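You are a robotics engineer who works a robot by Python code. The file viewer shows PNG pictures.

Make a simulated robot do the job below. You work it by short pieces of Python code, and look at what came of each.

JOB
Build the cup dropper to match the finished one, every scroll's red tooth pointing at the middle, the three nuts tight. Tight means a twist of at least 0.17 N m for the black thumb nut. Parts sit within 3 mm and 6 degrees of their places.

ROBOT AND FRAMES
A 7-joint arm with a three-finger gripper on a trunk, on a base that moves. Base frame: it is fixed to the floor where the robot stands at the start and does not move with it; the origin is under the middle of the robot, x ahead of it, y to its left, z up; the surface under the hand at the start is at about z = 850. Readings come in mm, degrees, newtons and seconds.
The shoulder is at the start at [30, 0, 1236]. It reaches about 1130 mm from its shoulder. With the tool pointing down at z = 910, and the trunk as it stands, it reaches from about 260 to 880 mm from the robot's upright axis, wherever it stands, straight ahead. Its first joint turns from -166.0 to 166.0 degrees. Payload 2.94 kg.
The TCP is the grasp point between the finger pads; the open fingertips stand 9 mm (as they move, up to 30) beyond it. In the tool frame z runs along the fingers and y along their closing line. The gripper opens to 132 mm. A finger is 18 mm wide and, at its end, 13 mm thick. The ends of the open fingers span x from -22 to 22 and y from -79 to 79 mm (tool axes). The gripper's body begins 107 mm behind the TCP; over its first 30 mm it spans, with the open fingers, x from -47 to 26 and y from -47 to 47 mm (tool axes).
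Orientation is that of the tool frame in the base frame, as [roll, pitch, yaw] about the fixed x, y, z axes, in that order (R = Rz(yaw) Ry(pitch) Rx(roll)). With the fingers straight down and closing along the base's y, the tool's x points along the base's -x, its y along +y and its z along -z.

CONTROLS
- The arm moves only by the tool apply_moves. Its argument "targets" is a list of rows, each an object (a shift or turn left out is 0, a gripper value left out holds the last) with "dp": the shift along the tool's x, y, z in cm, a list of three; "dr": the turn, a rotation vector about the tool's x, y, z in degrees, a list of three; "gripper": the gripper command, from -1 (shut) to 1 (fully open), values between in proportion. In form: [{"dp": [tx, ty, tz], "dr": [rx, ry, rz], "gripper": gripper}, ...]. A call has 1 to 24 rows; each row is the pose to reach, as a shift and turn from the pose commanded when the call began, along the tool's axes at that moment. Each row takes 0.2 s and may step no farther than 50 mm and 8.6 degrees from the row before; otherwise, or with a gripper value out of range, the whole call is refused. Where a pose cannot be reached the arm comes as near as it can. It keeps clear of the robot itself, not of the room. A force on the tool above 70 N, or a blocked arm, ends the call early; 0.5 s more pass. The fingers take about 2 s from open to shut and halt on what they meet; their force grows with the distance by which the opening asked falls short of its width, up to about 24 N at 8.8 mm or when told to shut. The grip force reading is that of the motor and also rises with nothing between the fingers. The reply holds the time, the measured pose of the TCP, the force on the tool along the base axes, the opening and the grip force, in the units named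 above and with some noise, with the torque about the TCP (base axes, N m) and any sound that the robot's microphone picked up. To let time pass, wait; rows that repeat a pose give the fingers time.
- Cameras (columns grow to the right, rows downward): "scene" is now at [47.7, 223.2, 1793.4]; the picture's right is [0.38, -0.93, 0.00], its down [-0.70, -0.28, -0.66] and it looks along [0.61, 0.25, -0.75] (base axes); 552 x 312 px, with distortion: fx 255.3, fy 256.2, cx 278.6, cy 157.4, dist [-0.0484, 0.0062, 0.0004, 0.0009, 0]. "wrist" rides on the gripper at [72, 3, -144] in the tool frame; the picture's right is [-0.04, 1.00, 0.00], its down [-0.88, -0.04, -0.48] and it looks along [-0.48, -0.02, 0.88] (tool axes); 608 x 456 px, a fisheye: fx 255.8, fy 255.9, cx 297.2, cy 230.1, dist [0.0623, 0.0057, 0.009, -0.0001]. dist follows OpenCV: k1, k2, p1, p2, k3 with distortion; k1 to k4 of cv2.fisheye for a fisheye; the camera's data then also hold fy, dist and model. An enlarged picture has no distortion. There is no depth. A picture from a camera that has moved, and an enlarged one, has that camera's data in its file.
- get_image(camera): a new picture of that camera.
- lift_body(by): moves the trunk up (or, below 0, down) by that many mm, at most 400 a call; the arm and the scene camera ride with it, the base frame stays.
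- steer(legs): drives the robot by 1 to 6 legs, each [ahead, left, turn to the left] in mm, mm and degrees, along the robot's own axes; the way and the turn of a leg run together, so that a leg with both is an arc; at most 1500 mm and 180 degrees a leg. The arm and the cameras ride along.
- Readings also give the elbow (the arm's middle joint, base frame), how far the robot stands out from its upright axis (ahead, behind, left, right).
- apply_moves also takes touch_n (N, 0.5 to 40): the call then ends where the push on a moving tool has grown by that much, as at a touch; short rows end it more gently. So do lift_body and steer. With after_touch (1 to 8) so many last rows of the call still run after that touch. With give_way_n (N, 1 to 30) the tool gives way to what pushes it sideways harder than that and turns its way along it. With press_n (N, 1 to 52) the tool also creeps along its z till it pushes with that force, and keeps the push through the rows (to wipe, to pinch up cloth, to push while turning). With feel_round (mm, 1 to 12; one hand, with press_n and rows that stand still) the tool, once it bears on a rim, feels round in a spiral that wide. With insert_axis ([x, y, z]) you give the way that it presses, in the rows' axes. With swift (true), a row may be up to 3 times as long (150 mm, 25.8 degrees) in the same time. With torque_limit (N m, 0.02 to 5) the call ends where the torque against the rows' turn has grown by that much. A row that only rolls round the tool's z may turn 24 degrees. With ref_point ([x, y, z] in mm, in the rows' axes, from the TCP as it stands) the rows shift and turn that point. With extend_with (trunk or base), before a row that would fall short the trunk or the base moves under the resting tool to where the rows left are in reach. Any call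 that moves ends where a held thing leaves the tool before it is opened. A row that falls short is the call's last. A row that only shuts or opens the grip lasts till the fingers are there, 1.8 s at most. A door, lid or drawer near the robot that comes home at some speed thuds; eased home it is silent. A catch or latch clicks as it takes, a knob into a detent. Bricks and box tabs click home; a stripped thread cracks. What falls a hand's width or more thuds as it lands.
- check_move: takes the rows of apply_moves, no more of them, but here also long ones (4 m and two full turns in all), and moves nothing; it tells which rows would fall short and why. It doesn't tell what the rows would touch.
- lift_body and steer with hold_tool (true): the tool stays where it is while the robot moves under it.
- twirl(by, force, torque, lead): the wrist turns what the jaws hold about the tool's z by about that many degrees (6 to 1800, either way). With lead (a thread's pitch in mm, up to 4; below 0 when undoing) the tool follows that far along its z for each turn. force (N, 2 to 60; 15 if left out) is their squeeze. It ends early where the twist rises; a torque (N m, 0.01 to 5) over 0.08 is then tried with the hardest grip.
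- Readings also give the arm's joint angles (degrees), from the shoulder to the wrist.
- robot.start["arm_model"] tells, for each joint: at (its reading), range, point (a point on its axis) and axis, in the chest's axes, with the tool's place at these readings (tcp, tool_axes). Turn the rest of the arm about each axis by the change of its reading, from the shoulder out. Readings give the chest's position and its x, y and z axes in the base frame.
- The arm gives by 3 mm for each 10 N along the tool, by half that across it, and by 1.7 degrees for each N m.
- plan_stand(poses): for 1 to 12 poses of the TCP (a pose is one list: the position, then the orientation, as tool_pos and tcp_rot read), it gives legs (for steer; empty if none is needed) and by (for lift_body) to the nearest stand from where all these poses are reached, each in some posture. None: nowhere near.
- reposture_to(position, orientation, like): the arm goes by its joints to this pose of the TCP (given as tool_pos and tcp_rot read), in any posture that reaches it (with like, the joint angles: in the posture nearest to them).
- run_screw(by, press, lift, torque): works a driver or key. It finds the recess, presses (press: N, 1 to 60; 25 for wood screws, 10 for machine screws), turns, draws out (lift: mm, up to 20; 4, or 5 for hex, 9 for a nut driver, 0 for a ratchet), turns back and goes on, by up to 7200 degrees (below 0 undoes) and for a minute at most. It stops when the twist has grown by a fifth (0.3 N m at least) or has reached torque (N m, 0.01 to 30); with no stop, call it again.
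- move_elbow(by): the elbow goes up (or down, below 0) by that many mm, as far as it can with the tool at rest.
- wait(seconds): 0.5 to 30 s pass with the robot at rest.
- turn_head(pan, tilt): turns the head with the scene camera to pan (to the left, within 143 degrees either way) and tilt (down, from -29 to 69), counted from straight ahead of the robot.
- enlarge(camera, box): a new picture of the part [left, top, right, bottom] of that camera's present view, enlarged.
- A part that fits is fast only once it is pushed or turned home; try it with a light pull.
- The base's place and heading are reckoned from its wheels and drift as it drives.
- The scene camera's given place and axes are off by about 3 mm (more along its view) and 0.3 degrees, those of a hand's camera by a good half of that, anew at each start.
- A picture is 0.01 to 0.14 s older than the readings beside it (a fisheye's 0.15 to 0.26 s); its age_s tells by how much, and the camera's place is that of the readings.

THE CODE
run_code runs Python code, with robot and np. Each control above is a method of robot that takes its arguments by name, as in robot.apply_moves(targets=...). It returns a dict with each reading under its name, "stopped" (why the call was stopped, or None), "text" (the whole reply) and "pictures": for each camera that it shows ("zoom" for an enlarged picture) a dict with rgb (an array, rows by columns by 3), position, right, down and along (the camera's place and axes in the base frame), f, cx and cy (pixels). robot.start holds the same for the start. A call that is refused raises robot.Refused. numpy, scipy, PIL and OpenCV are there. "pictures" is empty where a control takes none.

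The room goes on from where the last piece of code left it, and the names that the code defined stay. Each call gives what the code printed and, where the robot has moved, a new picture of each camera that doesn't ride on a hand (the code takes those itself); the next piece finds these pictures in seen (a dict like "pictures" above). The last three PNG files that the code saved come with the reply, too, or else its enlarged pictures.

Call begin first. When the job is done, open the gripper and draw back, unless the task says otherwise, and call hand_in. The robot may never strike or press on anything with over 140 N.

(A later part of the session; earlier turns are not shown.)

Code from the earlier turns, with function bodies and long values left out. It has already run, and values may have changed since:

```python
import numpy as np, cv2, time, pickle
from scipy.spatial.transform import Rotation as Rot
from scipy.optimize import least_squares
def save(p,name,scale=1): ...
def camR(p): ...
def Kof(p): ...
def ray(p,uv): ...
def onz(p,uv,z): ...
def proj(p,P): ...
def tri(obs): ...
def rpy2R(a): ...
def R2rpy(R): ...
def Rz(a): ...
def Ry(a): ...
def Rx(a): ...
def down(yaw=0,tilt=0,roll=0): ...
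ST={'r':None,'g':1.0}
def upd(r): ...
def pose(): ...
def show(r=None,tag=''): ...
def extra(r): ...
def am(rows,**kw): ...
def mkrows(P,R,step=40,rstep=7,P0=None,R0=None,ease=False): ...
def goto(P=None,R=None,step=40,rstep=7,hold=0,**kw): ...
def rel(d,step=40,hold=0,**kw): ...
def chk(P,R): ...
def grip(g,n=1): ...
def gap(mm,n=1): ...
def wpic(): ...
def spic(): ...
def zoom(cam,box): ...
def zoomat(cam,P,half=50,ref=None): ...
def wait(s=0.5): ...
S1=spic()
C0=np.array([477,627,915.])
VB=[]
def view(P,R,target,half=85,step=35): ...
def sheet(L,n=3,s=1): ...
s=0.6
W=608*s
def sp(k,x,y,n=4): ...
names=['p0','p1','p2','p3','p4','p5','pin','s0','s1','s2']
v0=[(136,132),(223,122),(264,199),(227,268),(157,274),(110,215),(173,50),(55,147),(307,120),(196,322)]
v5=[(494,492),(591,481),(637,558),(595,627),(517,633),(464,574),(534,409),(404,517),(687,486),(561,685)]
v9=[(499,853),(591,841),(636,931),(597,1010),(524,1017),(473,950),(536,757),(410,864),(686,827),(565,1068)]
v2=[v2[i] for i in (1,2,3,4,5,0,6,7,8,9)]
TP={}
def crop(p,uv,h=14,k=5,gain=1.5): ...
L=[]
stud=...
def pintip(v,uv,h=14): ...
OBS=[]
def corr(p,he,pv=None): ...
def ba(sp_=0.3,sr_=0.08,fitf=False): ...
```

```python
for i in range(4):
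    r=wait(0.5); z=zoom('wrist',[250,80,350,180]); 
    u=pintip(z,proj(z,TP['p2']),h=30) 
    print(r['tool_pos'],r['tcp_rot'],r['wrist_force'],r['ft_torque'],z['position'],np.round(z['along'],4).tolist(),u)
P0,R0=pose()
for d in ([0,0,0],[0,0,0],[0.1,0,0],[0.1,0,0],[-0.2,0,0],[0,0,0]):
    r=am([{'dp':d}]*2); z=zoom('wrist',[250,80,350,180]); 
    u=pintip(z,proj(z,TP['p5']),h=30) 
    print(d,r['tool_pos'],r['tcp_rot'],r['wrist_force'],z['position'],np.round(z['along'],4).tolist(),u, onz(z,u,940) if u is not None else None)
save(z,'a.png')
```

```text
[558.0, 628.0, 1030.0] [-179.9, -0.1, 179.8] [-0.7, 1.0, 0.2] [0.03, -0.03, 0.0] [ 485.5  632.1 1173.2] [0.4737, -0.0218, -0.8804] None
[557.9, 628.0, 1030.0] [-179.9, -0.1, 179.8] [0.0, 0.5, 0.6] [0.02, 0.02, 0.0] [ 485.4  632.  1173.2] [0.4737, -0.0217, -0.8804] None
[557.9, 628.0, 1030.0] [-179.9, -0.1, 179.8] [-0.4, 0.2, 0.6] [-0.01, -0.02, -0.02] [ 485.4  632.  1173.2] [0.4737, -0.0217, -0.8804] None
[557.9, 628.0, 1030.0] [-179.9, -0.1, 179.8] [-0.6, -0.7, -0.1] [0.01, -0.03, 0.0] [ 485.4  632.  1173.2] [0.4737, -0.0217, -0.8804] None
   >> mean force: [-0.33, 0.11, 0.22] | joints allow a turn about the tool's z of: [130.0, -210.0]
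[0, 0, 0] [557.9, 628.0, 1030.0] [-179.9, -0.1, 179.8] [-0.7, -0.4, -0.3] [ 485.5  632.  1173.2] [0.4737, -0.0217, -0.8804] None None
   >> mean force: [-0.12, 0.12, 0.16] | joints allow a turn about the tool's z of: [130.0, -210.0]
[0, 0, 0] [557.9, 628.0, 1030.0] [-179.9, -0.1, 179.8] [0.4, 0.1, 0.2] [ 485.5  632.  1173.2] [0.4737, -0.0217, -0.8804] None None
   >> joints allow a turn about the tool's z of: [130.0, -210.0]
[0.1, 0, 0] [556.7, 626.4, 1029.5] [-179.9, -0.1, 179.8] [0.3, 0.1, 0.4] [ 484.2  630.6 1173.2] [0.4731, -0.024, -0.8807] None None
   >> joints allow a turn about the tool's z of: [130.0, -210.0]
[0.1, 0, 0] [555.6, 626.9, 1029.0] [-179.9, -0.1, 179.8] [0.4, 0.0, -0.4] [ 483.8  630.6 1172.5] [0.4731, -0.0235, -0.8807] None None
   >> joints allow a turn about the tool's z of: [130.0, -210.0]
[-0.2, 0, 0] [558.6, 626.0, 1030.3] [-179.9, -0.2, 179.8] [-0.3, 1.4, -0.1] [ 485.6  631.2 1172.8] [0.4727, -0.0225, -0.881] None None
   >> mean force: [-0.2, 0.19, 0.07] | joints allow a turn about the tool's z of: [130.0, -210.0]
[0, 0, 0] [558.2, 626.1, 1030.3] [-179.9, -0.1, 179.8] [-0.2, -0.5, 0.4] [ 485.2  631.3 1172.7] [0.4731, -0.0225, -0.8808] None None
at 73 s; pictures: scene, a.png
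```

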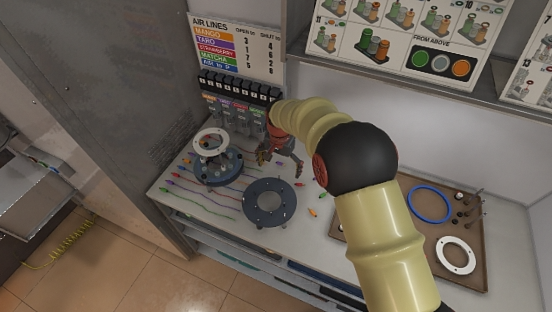

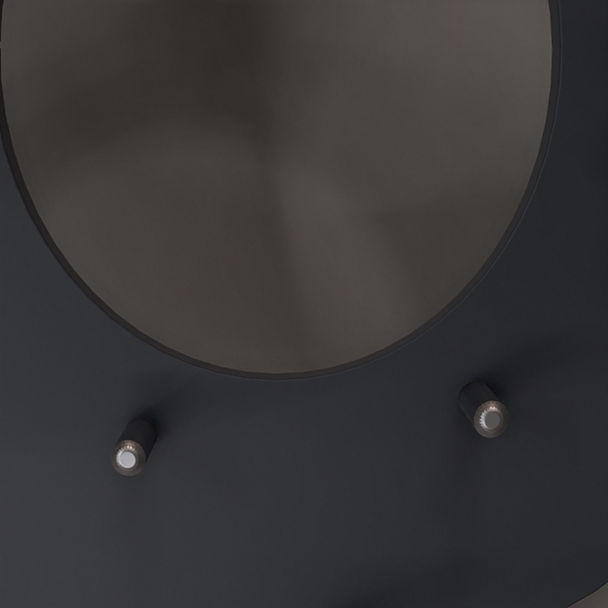

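```python
def am(rows,quiet=False,**kw):
    r=upd(robot.apply_moves(targets=rows,**kw))
    for x in rows:
        if 'gripper' in x: ST['g']=x['gripper']
    if not quiet: extra(r)
    return r
def extra(r):
    keys=('t:','tool_pos','tcp_rot','wrist_force','ft_torque','finger_gap','grasp_force','joint angles','elbow','trunk travel','robot x','stands out','chest','head pan','joints allow')
    L=[l for l in r['text'].split('\n') if not l.startswith(keys)]
    if L: print('   >>',' | '.join(L))
CT=np.array([72,3,-144.])
acc=np.zeros(3)
for d in ([0,0,0],[0.1,0,0],[-0.1,0,0],[0,0.03,0],[0,-0.03,0],[0,0,0.1],[0,0,-0.1],[0.5,0,0],[-0.5,0,0],[0,0.5,0],[0,-0.5,0],[0,0,0.5],[0,0,-0.5]):
    r=am([{'dp':d}]*2,quiet=True); r=wait(0.5); z=zoom('wrist',[250,80,350,180]); acc+=d
    u=pintip(z,proj(z,TP['p4']),h=40); u2=pintip(z,proj(z,TP['p3']),h=40) 
    P,R=pose()
    print(acc*10,r['tool_pos'],r['tcp_rot'],'cam-tool',R.T@(z['position']-P),'pin',onz(z,u,940)[:2],onz(z,u2,940)[:2],u)
```

```text
[0. 0. 0.] [558.3, 626.1, 1030.3] [-179.9, -0.1, 179.8] cam-tool [  73.27    4.7  -142.28] pin [529.32 601.47] [525.61 663.04] [126.54 458.01]
[1. 0. 0.] [557.4, 626.1, 1029.1] [-179.9, -0.1, 179.8] cam-tool [  72.37    3.9  -143.98] pin [530.24 599.96] [526.53 661.59] [125.12 461.79]
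[0. 0. 0.] [557.3, 626.6, 1028.4] [-179.9, -0.1, 179.8] cam-tool [  73.26    3.4  -142.68] pin [528.04 600.53] [524.43 661.58] [125.91 457.36]
[0.  0.3 0. ] [557.4, 625.6, 1029.6] [-179.9, -0.1, 179.8] cam-tool [  73.47    4.99 -143.58] pin [529.1  600.61] [525.44 662.28] [123.92 461.55]
[0. 0. 0.] [557.4, 625.6, 1029.6] [-179.9, -0.1, 179.8] cam-tool [  73.47    4.99 -143.58] pin [529.06 600.61] [525.37 662.26] [123.95 461.23]
[0. 0. 1.] [557.6, 627.0, 1028.1] [-179.9, -0.1, 179.8] cam-tool [  72.67    3.7  -144.08] pin [528.87 600.9 ] [525.14 662.56] [124.08 458.03]
[0. 0. 0.] [558.3, 626.5, 1030.0] [-179.9, -0.1, 179.8] cam-tool [  72.17    5.1  -142.98] pin [530.08 601.56] [526.43 663.17] [122.86 457.01]
[5. 0. 0.] [553.6, 626.6, 1028.9] [-179.9, -0.1, 179.8] cam-tool [  74.56    3.19 -143.28] pin [528.08 600.39] [524.49 661.9 ] [127.54 487.66]
[0. 0. 0.] [557.9, 626.6, 1029.6] [-179.9, -0.1, 179.8] cam-tool [  72.36    4.3  -141.68] pin [529.62 600.87] [525.93 662.05] [123.32 459.08]
[0. 5. 0.] [556.9, 631.8, 1028.7] [-179.9, -0.1, 179.8] cam-tool [  71.77    3.4  -144.38] pin [530.04 600.63] [526.35 662.32] [ 97.48 460.68]
[0. 0. 0.] [558.1, 626.0, 1028.5] [-179.9, -0.1, 179.8] cam-tool [  73.57    4.69 -144.08] pin [529.16 600.48] [525.54 662.16] [124.1  460.78]
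[0. 0. 5.] [558.4, 626.3, 1023.0] [-179.9, -0.1, 179.8] cam-tool [  73.26    3.19 -144.08] pin [529.68 599.79] [526.07 661.32] [121.82 466.41]
[0. 0. 0.] [559.0, 627.2, 1029.5] [-179.9, -0.1, 179.8] cam-tool [  74.16    2.89 -143.28] pin [529.11 600.03] [525.6  661.68] [122.45 458.18]
at 87 s; pictures: scene, 164_zoom.png, 167_zoom.png, 170_zoom.png
```

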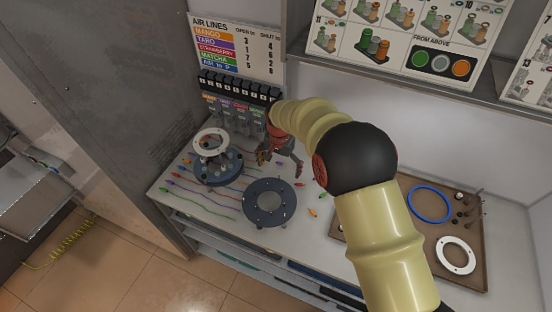

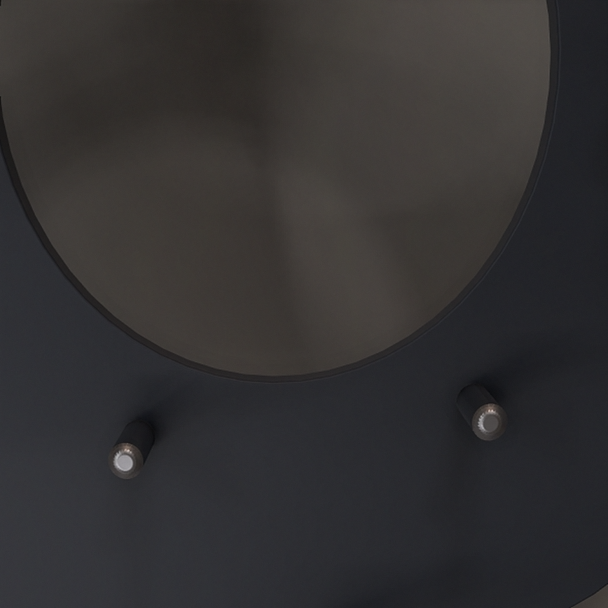

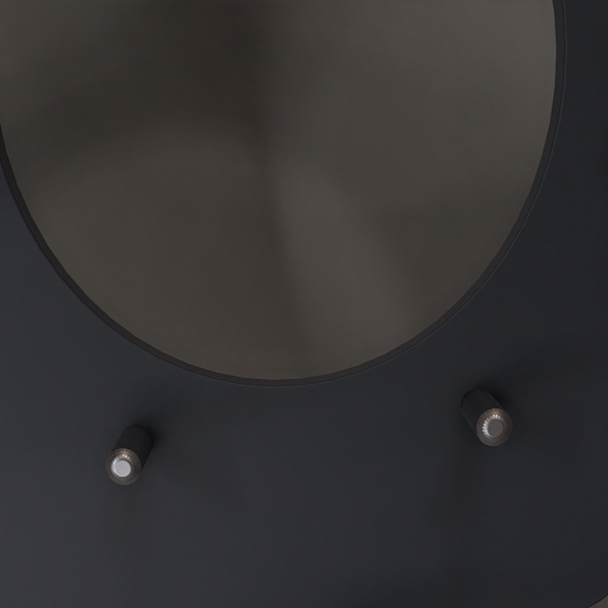

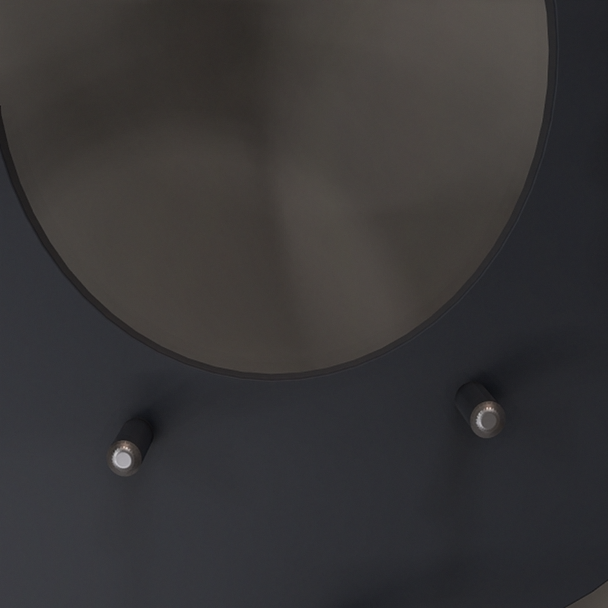

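```python
for v in VB:
    P,R=v['tool'][0],rpy2R(v['tool'][1])
    print(R.T@(v['position']-P), np.round(Rot.from_matrix(R.T@camR(v)).as_rotvec(degrees=True),2))
```

```text
[  73.72    4.97 -142.84] [-21.93 -22.88  90.57]
[  72.14    3.59 -143.14] [-21.95 -22.86  90.31]
[  72.4     5.25 -141.89] [-21.88 -23.    90.32]
[  71.96    2.61 -141.98] [-21.92 -22.9   90.54]
[  72.84    4.45 -143.06] [-21.93 -22.86  90.36]
[  73.09    4.56 -143.48] [-21.97 -23.04  90.53]
[  72.78    3.27 -143.14] [-21.94 -23.08  90.4 ]
[  71.85    3.92 -141.51] [-21.98 -22.9   90.39]
[  71.38    3.94 -143.12] [-21.91 -22.88  90.5 ]
[  72.76    3.62 -143.08] [-21.98 -22.82  90.41]
at 87 s; pictures: none, as the robot has not moved
```

```python
CT=np.array([72.6,4.0,-143.0])
CRm=Rot.from_rotvec([-21.94,-22.92,90.43],degrees=True).as_matrix()
def fusecam(p,P,R):
    q=dict(p); Rc=camR(p)
    dR=Rot.from_matrix(Rc@(R@CRm).T).as_rotvec()
    R2=Rot.from_rotvec(dR*0.35).as_matrix()@R
    q['position']=P+R2@CT; q['right'],q['down'],q['along']=(R2@CRm).T; q['P']=P.copy(); q['R']=R2
    return q
VB0=VB; VB=[]
for v in VB0:
    R=rpy2R(v['tool'][1]); P=0.5*(v['tool'][0]+v['position']-R@CT); VB.append(fusecam(v,P,R))
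x=ba(0.35,0.05)
```

```text
he [0.49 0.3  0.29 0.04 0.08 0.11] f 0.0 rms px 0.2866244428455865
[[422.94 595.79 939.49]
 [419.62 657.35 940.29]
 [471.23 691.09 940.39]
 [526.26 663.19 940.43]
 [529.67 601.6  940.07]
 [478.03 567.92 940.04]
 [379.24 624.29 936.22]
 [431.57 544.46 962.39]
 [421.96 710.14 960.88]
 [570.15 635.   962.22]]
[[ 0.42 -0.23  0.19 -0.02 -0.01 -0.  ]
 [-0.21  0.35 -0.44  0.02  0.03  0.03]
 [-0.18  0.03  0.29  0.02  0.02  0.01]
 [ 0.12  0.14  0.29  0.02 -0.01  0.01]
 [ 0.06  0.05 -0.17  0.   -0.01 -0.01]
 [-0.22 -0.2  -0.29 -0.01  0.01 -0.03]
 [-0.01  0.2   0.16  0.01 -0.   -0.01]
 [ 0.14 -0.25  0.17 -0.01 -0.02 -0.01]
 [ 0.08  0.33 -0.23  0.02 -0.01  0.01]
 [-0.13 -0.54 -0.07 -0.08  0.02 -0.01]]
at 87 s; pictures: none, as the robot has not moved
```

```python
HE=x[:6].copy(); XB=x[6:36].reshape(10,3).copy()
BC=XB[:6].mean(0); print(BC,np.linalg.norm(XB[:,:2]-BC[:2],axis=1),np.degrees(np.arctan2(XB[:,1]-BC[1],XB[:,0]-BC[0])))
lib3=r'''
def track(r,dp=None,big=0):
    M=np.array(r['tool_pos'],float); Rm=rpy2R(r['tcp_rot'])
    if dp is None or 'P' not in ST:
        ST['P']=M; ST['var']=0.3
    else:
        pred=ST['P']+ST['R']@dp; var=ST['var']+0.2**2+(0.004*np.linalg.norm(dp))**2+(0.02*big)**2
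        if np.linalg.norm(M-pred)>2.6: ST['P']=M; ST['var']=0.3
        else:
            K=var/(var+0.3); ST['P']=pred+K*(M-pred); ST['var']=var*(1-K)
    ST['R']=Rm; ST['camfused']=False; ST['r']=r
    return r
def pose(): return ST['P'].copy(),ST['R'].copy()
def am(rows,quiet=False,**kw):
    r=robot.apply_moves(targets=rows,**kw)
    dp=np.array(rows[-1].get('dp',[0,0,0]),float)*10; dr=np.linalg.norm(rows[-1].get('dr',[0,0,0]))
    special=r['stopped'] or any(k in kw for k in ('press_n','give_way_n','ref_point','feel_round'))
    moved=any(np.linalg.norm(x.get('dp',[0,0,0]))+np.linalg.norm(x.get('dr',[0,0,0]))>0 for x in rows)
    if special: track(r)
    elif moved or np.linalg.norm(np.array(r['tool_pos'])-ST['r']['tool_pos'])>0.3: track(r,dp,dr)
    else: ST['r']=r
    for x in rows:
        if 'gripper' in x: ST['g']=x['gripper']
    if not quiet: extra(r)
    return r
def wait(s=0.5):
    r=robot.wait(seconds=s)
    if np.linalg.norm(np.array(r['tool_pos'])-ST['r']['tool_pos'])>0.3: track(r,np.zeros(3))
    ST['r']=r; ST['R']=rpy2R(r['tcp_rot']); return r
def fixcam(p):
    P,R=pose()
    if not ST['camfused']:
        M=np.asarray(p['position'])-R@CT; K=ST['var']/(ST['var']+0.35)
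        ST['P']=P=P+K*(M-P); ST['var']*=(1-K); ST['camfused']=True
    return corr(fusecam(p,P,R),HE)
def wpic(): return fixcam(robot.get_image(camera='wrist')['pictures']['wrist'])
def zoom(cam,box):
    p=robot.enlarge(camera=cam,box=[int(round(b)) for b in box])['pictures']['zoom']
    return fixcam(p) if cam=='wrist' else p
def wmodel():
    P,R=pose(); q=dict(f=255.8,fy=255.9,cx=297.2,cy=230.1,dist=[0.0623,0.0057,0.009,-0.0001],model='fisheye',position=P+R@CT)
    q['right'],q['down'],q['along']=(R@CRm).T
    return corr(q,HE)
def wz(P,half=45):
    u,v=proj(wmodel(),P); u=np.clip(u,half,608-half); v=np.clip(v,half,456-half)
    return zoom('wrist',[u-half,v-half,u+half,v+half])
def show(r=None,tag=''):
    r=r or ST['r']
    print(tag,'est',ST['P'],'read',r['tool_pos'],r['tcp_rot'],'F',r['wrist_force'],'T',r['ft_torque'],'gap',r['finger_gap'],'gf',r['grasp_force'],'stop',r['stopped'])
def circ(c,r,n=72,a0=0,a1=360):
    a=np.radians(np.linspace(a0,a1,n,endpoint=False)); return np.asarray(c,float)+np.c_[r*np.cos(a),r*np.sin(a),0*a]
def draw(p,circles=(),pts=(),s=2,gain=1.3,grid=False):
    im=cv2.resize(np.clip(p['rgb']*gain,0,255).astype(np.uint8),None,fx=s,fy=s,interpolation=cv2.INTER_CUBIC)
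    for c,r in circles:
        for u in proj(p,circ(c,r,int(np.clip(r*3,16,120)))):
            cv2.circle(im,tuple(np.round(((u+0.5)*s-0.5)*8).astype(int).tolist()),8,(0,255,0),-1,cv2.LINE_AA,3)
    for P in pts:
        u=proj(p,P); cv2.drawMarker(im,tuple(np.round((u+0.5)*s-0.5).astype(int).tolist()),(0,255,255),0,12)
    return im
'''
open('lib3.py','w').write(lib3); exec(lib3)
track(robot.wait(seconds=0.5))
goto([530,500,1060],down(0))
VT=[]
for P in ([590,300,1020],[590,170,1020],[590,20,1020],[600,-70,1020]):
    goto(P,down(0),hold=1); wait(); z=zoom('wrist',[187,15,407,235]); VT.append(z); show()
save(sheet(VT,2,1.2),'a.png')
```

```text
[474.63 629.49 940.12] [61.7  61.66 61.7  61.67 61.71 61.67 95.53 95.31 96.32 95.69] [-146.9   153.14   93.15   33.13  -26.87  -86.84 -176.88 -116.86  123.14    3.3 ]
 est [ 591.11  300.52 1018.92] read [592.7, 300.7, 1019.4] [179.9, -0.1, 179.9] F [-0.4, 0.4, -0.5] T [-0.01, 0.0, -0.03] gap 132.0 gf 0.1 stop None
 est [ 590.48  170.08 1019.59] read [590.9, 170.6, 1019.3] [-179.8, 0.1, -179.6] F [1.5, 0.5, -0.3] T [-0.02, 0.03, -0.02] gap 132.0 gf 0.0 stop None
 est [ 590.32   20.93 1020.15] read [590.9, 20.5, 1019.7] [179.9, 0.1, 179.9] F [0.1, -0.1, 0.3] T [-0.02, -0.01, 0.0] gap 132.0 gf 0.0 stop None
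 est [ 599.76  -70.8  1019.06] read [599.9, -71.8, 1018.2] [179.9, 0.1, 179.9] F [0.0, 0.4, -0.3] T [0.0, -0.03, 0.01] gap 132.0 gf 0.1 stop None
at 98 s; pictures: scene, a.png
```

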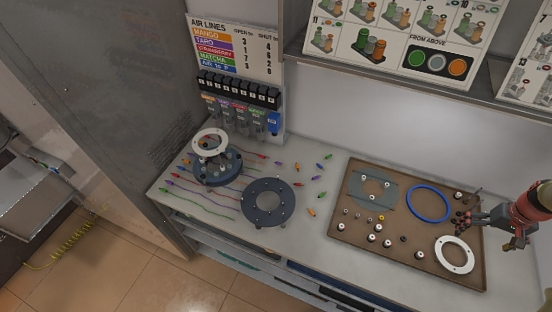

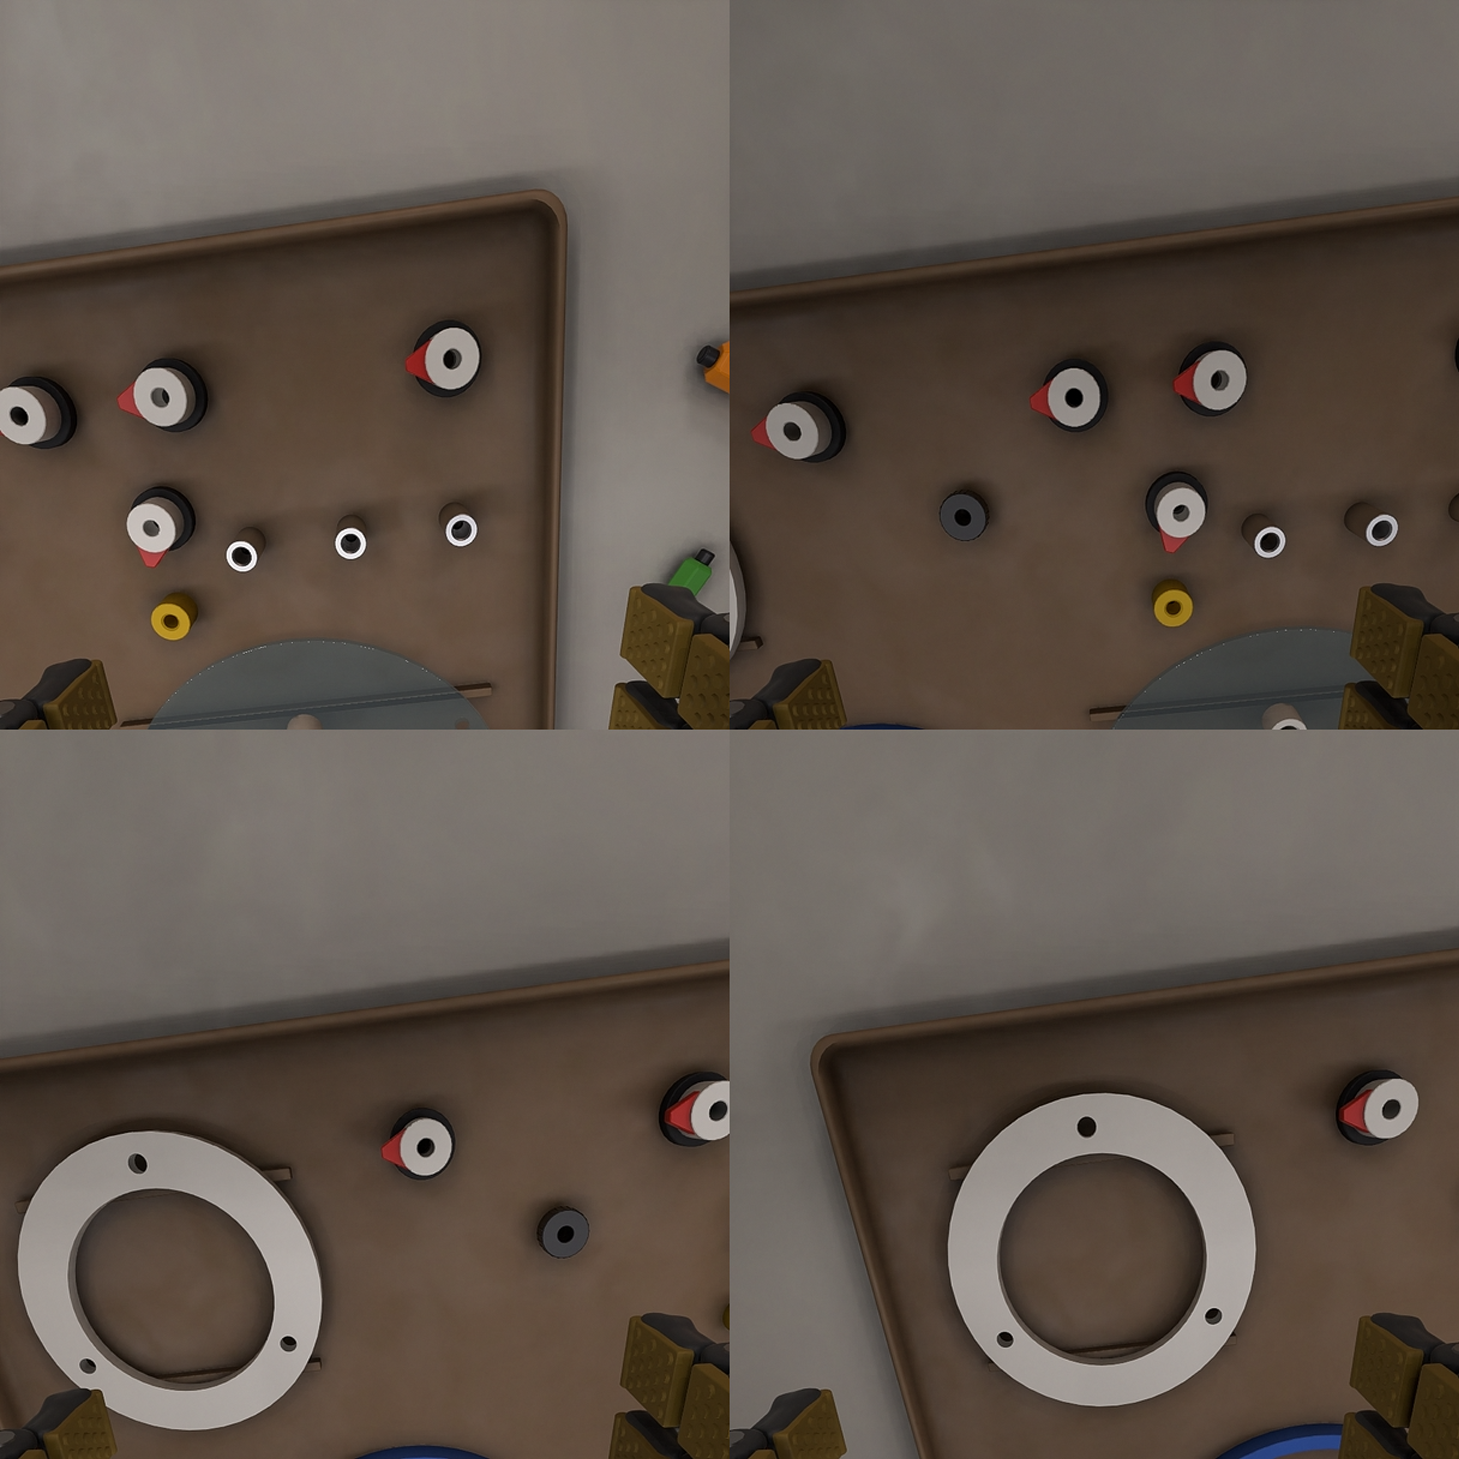

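```python
lib4=r'''
from scipy.ndimage import map_coordinates, gaussian_filter1d
def feat(p,kind='lum'):
    a=p['rgb'].astype(float)
    if kind=='lum': return a.mean(2)
    if kind=='min': return a.min(2)
    if kind=='blue': return a[...,2]-a[...,0]
    if kind=='yel': return (a[...,0]+a[...,1])/2-a[...,2]
    if kind=='log': return 60*np.log(a.mean(2)+8)
def edges(p,c,r,srch=1.5,pol=-1,kind='lum',n=48,thr=2,a0=0,a1=360,B=None,mask=None):
    # pol -1: darker going outward, +1 brighter outward, 0 any.  B: axes of the circle plane
    g=feat(p,kind); a=np.radians(np.linspace(a0,a1,n,endpoint=False)); B=np.eye(3) if B is None else B
    c=np.asarray(c,float); out=[]; H,W=g.shape
    for t in a:
        d=B@np.array([np.cos(t),np.sin(t),0]); u0,u1=proj(p,np.array([c+d*max(r-srch,0.1),c+d*(r+srch)]))
        if min(u0.min(),u1.min())<1 or max(u0[0],u1[0])>W-2 or max(u0[1],u1[1])>H-2: continue
        L=np.linalg.norm(u1-u0); m=int(max(L*3,7)); U=u0+np.linspace(0,1,m)[:,None]*(u1-u0)
        pr=map_coordinates(g,[U[:,1],U[:,0]],order=1); gr=gaussian_filter1d(pr,2.0,order=1,mode='nearest')*(m/L)
        sc=np.abs(gr) if pol==0 else gr*pol; i=int(np.argmax(sc))
        if sc[i]<thr or i==0 or i==m-1: continue
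        den=sc[i-1]-2*sc[i]+sc[i+1]; off=0.5*(sc[i-1]-sc[i+1])/den if den<0 else 0
        u=u0+(i+off)/(m-1)*(u1-u0)
        if mask is not None and not mask(p,u): continue
        out.append(u)
    return np.array(out).reshape(-1,2)
def fitc(views,c,r,srch=(2,1,0.6),fixz=False,fixr=False,verbose=True,sig=0.15,**kw):
    if isinstance(views,dict): views=[views]
    c=np.array(c,float)
    for s in srch:
        E=[(v,edges(v,c,r,s,**kw)) for v in views]; E=[(v,e) for v,e in E if len(e)>3]
        if not E: print('no edges'); return None,None
        z0,r0=c[2],r
        def f(x):
            z=z0 if fixz else x[2]; rr=r0 if fixr else x[3]
            return np.concatenate([np.linalg.norm(onz(v,e,z)[:,:2]-x[:2],axis=1)-rr for v,e in E]+[[1e-3*(x[2]-z0),1e-3*(x[3]-r0)]])
        o=least_squares(f,np.r_[c,r],loss='cauchy',f_scale=max(sig,s/5)); c=o.x[:3].copy(); r=o.x[3]
        if fixz: c[2]=z0
        if fixr: r=r0
    res=np.abs(f(o.x)[:-2])
    if verbose: print('  circle',c,'r %.2f'%r,'n',len(res),'inl',int((res<0.25).sum()),'med %.2f'%np.median(res))
    return c,r
'''
open('lib4.py','w').write(lib4); exec(lib4)
def sp2(k,x,y,L=VT,n=2,s=1.2): 
    W=608*s; return (L[k],np.array([(x-(k%n)*W)/s,(y-(k//n)*W)/s]))
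PT={}
for n,obs,r0,kind in [('sB',[(0,160,397),(1,1220,380)],9.5,'min'),('sC',[(1,1074,398),(2,716,1110),(0,19,416)],9.5,'min'),('sD',[(1,792,432),(2,425,1147),(3,1391,1109)],9.5,'min'),('sE',[(0,151,528),(1,1181,513)],9.5,'min'),
   ('sp1',[(0,241,556),(1,1269,542)],6,'min'),('sp2',[(0,350,544),(1,1382,530)],6,'min'),('yel',[(0,170,622),(1,1173,608)],8.5,'yel'),('nutA',[(1,963,517),(2,565,1234)],10,'blue'),
   ('h0',[(2,137,1163),(3,1087,1127)],3.5,'lum'),('h1',[(2,288,1344),(3,1213,1316)],3.5,'lum'),('h2',[(2,87,1366),(3,1005,1339)],3.5,'lum')]:
    X,res=tri([sp2(*o) for o in obs]); print(n,X,res)
    PT[n]=fitc([VT[o[0]] for o in obs],X,r0,kind=kind,pol=1 if n[0]=='h' else -1,thr=1)
```

```text
sB [525.72 223.48 874.42] [0.23 0.23]
  circle [525.67 223.22 874.05] r 10.47 n 96 inl 82 med 0.13
sC [529.95 165.44 874.99] [0.25 0.11 0.15]
  circle [529.92 165.66 875.87] r 10.47 n 109 inl 67 med 0.16
sD [537.86  50.13 877.4 ] [0.23 0.43 0.34]
  circle [537.81  50.13 877.59] r 10.38 n 144 inl 102 med 0.15
sE [576.53 209.4  874.42] [0.26 0.26]
  circle [576.61 209.17 874.28] r 10.47 n 96 inl 70 med 0.13
sp1 [589.63 247.76 878.16] [0.32 0.32]
  circle [589.8  247.85 878.41] r 6.68 n 96 inl 62 med 0.13
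sp2 [586.35 296.07 878.64] [0.52 0.52]
  circle [586.13 296.12 877.81] r 6.68 n 96 inl 62 med 0.13
yel [621.84 207.49 868.44] [0.44 0.44]
  circle [621.65 207.44 868.14] r 9.19 n 96 inl 92 med 0.09
nutA [576.44 112.85 866.21] [0.4 0.4]
  circle [576.41 112.66 866.4 ] r 10.44 n 96 inl 96 med 0.08
h0 [538.83 -68.98 872.3 ] [0.2 0.2]
  circle [538.83 -69.29 871.54] r 3.82 n 96 inl 96 med 0.04
h1 [620.17 -14.86 871.64] [0.02 0.02]
  circle [619.97 -14.89 871.72] r 3.86 n 96 inl 96 med 0.04
h2 [ 626.15 -111.93  872.88] [0.04 0.04]
  circle [ 626.59 -112.37  871.64] r 3.86 n 96 inl 96 med 0.07
at 98 s; pictures: none, as the robot has not moved
```

```python
goto([480,200,1050],down(0))
r=robot.turn_head(pan=0,tilt=35)
A1=spic()
r=robot.lift_body(by=150); track(r); A2=spic()
save(sheet([A1,A2],1,2.2),'a.png')
print(A1['position'],A2['position'])
r=robot.lift_body(by=-150); track(r); show()
```

```text
[  85.2  355.9 1818.3] [  86.4  356.2 1967.1]
 est [ 479.9  202.2 1050. ] read [479.9, 202.2, 1050.0] [-180.0, 0.0, -180.0] F [0.3, -0.1, 1.0] T [-0.03, 0.0, 0.02] gap 132.0 gf 0.0 stop None
at 106 s; pictures: scene, a.png
```

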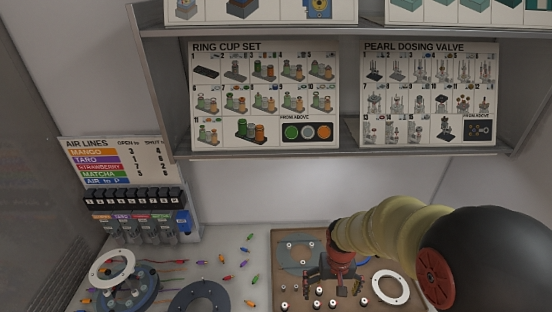

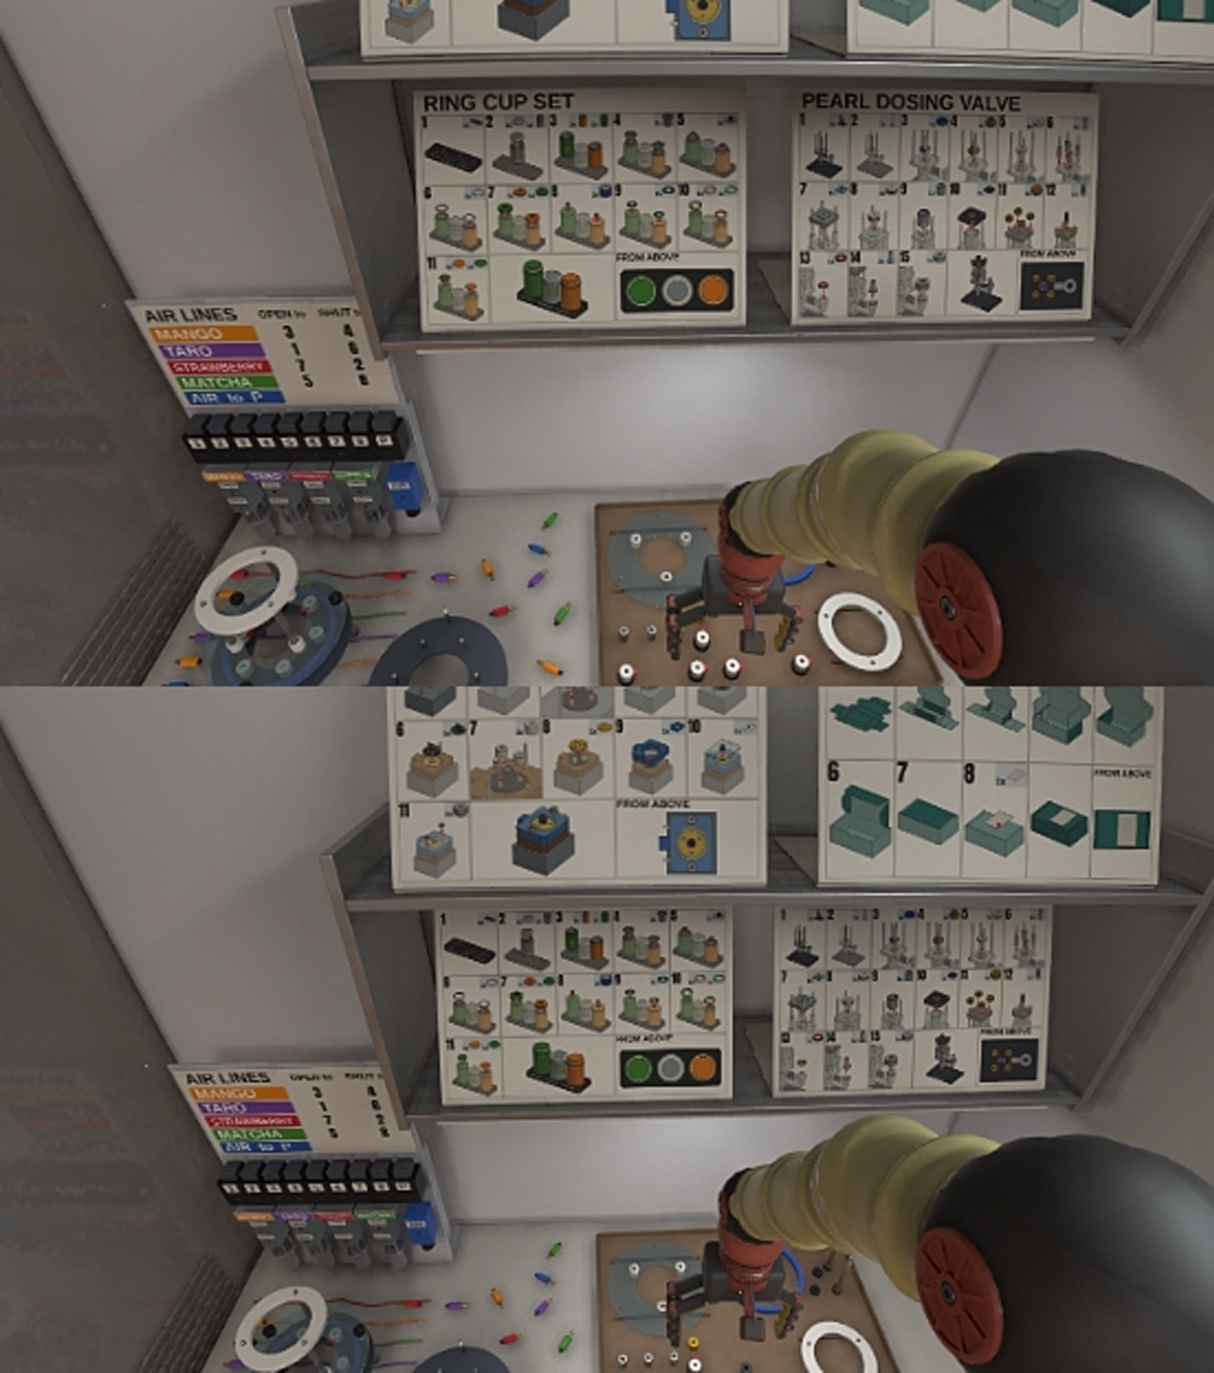

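```python
def two(a,b): return tri([(A1,np.array(a)/2.2),(A2,(np.array(b)-[0,686.4])/2.2)])
print('L side bottom front',two((381,359),(404,1129)))
print('R side bottom front',two((1128,346),(1077,1112)))
print('lamp L',two((416,354),(439,1125)),'lamp R',two((1093,341),(1046,1108)))
print('sheet corner',two((421,331),(444,1104)),two((1090,320),(1046,1090)))
print('with S1', tri([(A1,np.array((421,331))/2.2),(S1,(342,67))]), tri([(A1,np.array((381,359))/2.2),(S1,(322,80))]))
print('wall',onz(A1,np.array([(450,493),(720,497)])/2.2,851))
print(ST['r']['joint angles'],ST['r']['elbow'],ST['r']['chest position'])
```

```text
L side bottom front (array([ 661.54,  667.26, 1388.8 ]), array([0.86, 0.86]))
R side bottom front (array([ 709.04, -344.05, 1390.25]), array([0.87, 0.87]))
lamp L (array([ 657.27,  614.69, 1401.32]), array([1.46, 1.46])) lamp R (array([ 713.43, -294.75, 1394.56]), array([0.33, 0.33]))
sheet corner (array([ 676.86,  609.18, 1423.55]), array([1.97, 1.97])) (array([ 729.56, -292.19, 1417.65]), array([1.39, 1.39]))
with S1 (array([ 680.59,  612.96, 1419.98]), array([0.42, 0.42])) (array([ 659.73,  665.48, 1388.78]), array([1.36, 1.36]))
wall [[896.05 726.61 851.  ]
 [896.84 135.43 851.  ]]
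[-4.2, -4.2, 38.1, 109.3, 0.0, 36.6, 5.1] [196.7, 176.1, 1628.5] [27.7, 163.3, 1240.4]
at 106 s; pictures: none, as the robot has not moved
```

```python
robot.turn_head(pan=20,tilt=55)
def shelfclear():
    P,R=pose(); W=P-268*R[:,2]; E=np.array(ST['r']['elbow'],float); m=1e9
    for t in np.linspace(0,1,30):
        Q=W+(E-W)*t; xe=661+(667-Q[1])*0.047
        m=min(m,np.hypot(max(xe-Q[0],0),max(1388-Q[2],0))-(55+20*t))
    return round(m)
GP={}
for g in (90,60,40,25,12,0):
    r=gap(g); wait(); show(); GP[g]=zoom('wrist',[200,130,400,330])
save(sheet(list(GP.values()),3,0.85),'a.png')
```

```text
>> mean force: [0.06, -0.03, -0.12]
 est [ 479.37  201.6  1049.46] read [479.2, 201.5, 1049.2] [-179.8, -0.2, -180.0] F [0.1, -0.7, -0.8] T [0.0, 0.0, -0.01] gap 90.1 gf 0.2 stop None
   >> mean force: [0.0, -0.15, 0.14]
 est [ 479.11  201.55 1049.43] read [479.0, 201.7, 1049.1] [-179.8, -0.2, -180.0] F [0.6, 0.8, 0.2] T [0.02, -0.01, -0.01] gap 59.9 gf 0.1 stop None
   >> mean force: [0.09, 0.09, -0.27]
 est [ 479.3   201.45 1049.42] read [480.0, 201.2, 1049.2] [-179.8, 0.2, -180.0] F [-1.0, 0.3, -0.1] T [-0.01, -0.03, 0.01] gap 40.3 gf 0.0 stop None
   >> mean force: [0.02, 0.11, -0.02]
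 est [ 479.32  201.46 1049.64] read [479.8, 201.3, 1049.2] [-179.7, 0.1, -180.0] F [0.0, 0.4, 0.4] T [0.02, 0.0, -0.03] gap 24.8 gf 0.0 stop None
   >> mean force: [0.29, -0.57, -0.51]
 est [ 479.32  201.46 1049.64] read [479.6, 201.5, 1049.2] [-179.8, 0.1, 179.9] F [-0.4, -1.0, 0.5] T [0.01, 0.01, 0.0] gap 11.8 gf 0.1 stop None
   >> mean force: [0.08, -0.2, -0.05]
 est [ 479.32  201.46 1049.64] read [479.7, 201.5, 1049.4] [-179.7, 0.0, 179.9] F [0.0, -0.2, -0.1] T [0.01, 0.0, 0.03] gap 0.0 gf 20.5 stop None
at 118 s; pictures: scene, a.png
```

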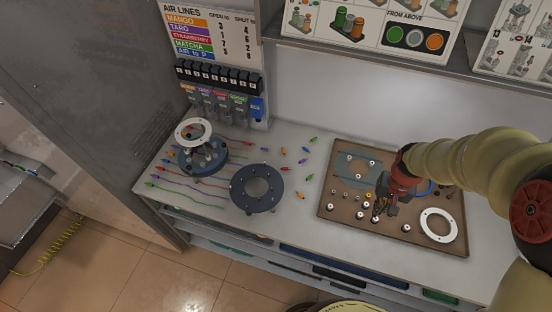

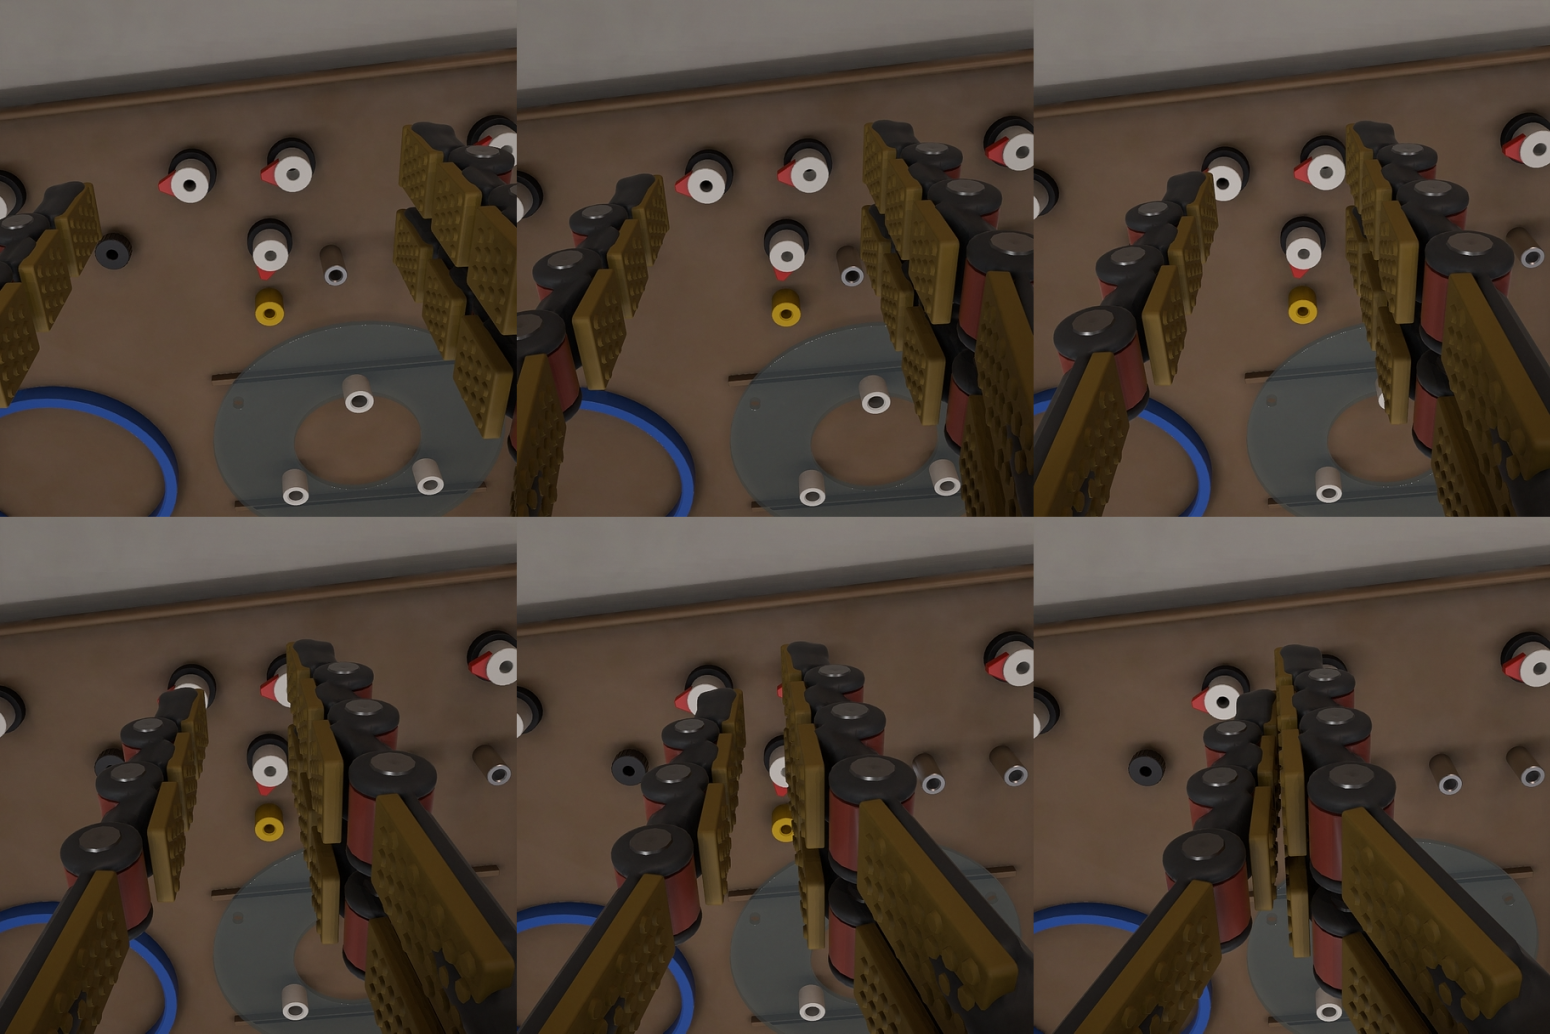

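```python
GZ={}
for g in (25,60,100):
    r=gap(g); wait(); GZ[g]=zoom('wrist',[205,150,405,290] if g==100 else [245,150,365,270] if g==60 else [265,160,345,240]); print(r['finger_gap'])
save(draw(GZ[25],s=2,gain=1.8),'a.png');save(draw(GZ[60],s=2,gain=1.8),'b.png');save(draw(GZ[100],s=2,gain=1.8),'c.png')
```

```text
>> mean force: [-0.1, -0.1, 0.13]
25.4
   >> mean force: [0.15, -0.1, -0.33]
60.0
   >> mean force: [0.21, 0.02, -0.1]
100.1
at 123 s; pictures: scene, a.png, b.png, c.png
```

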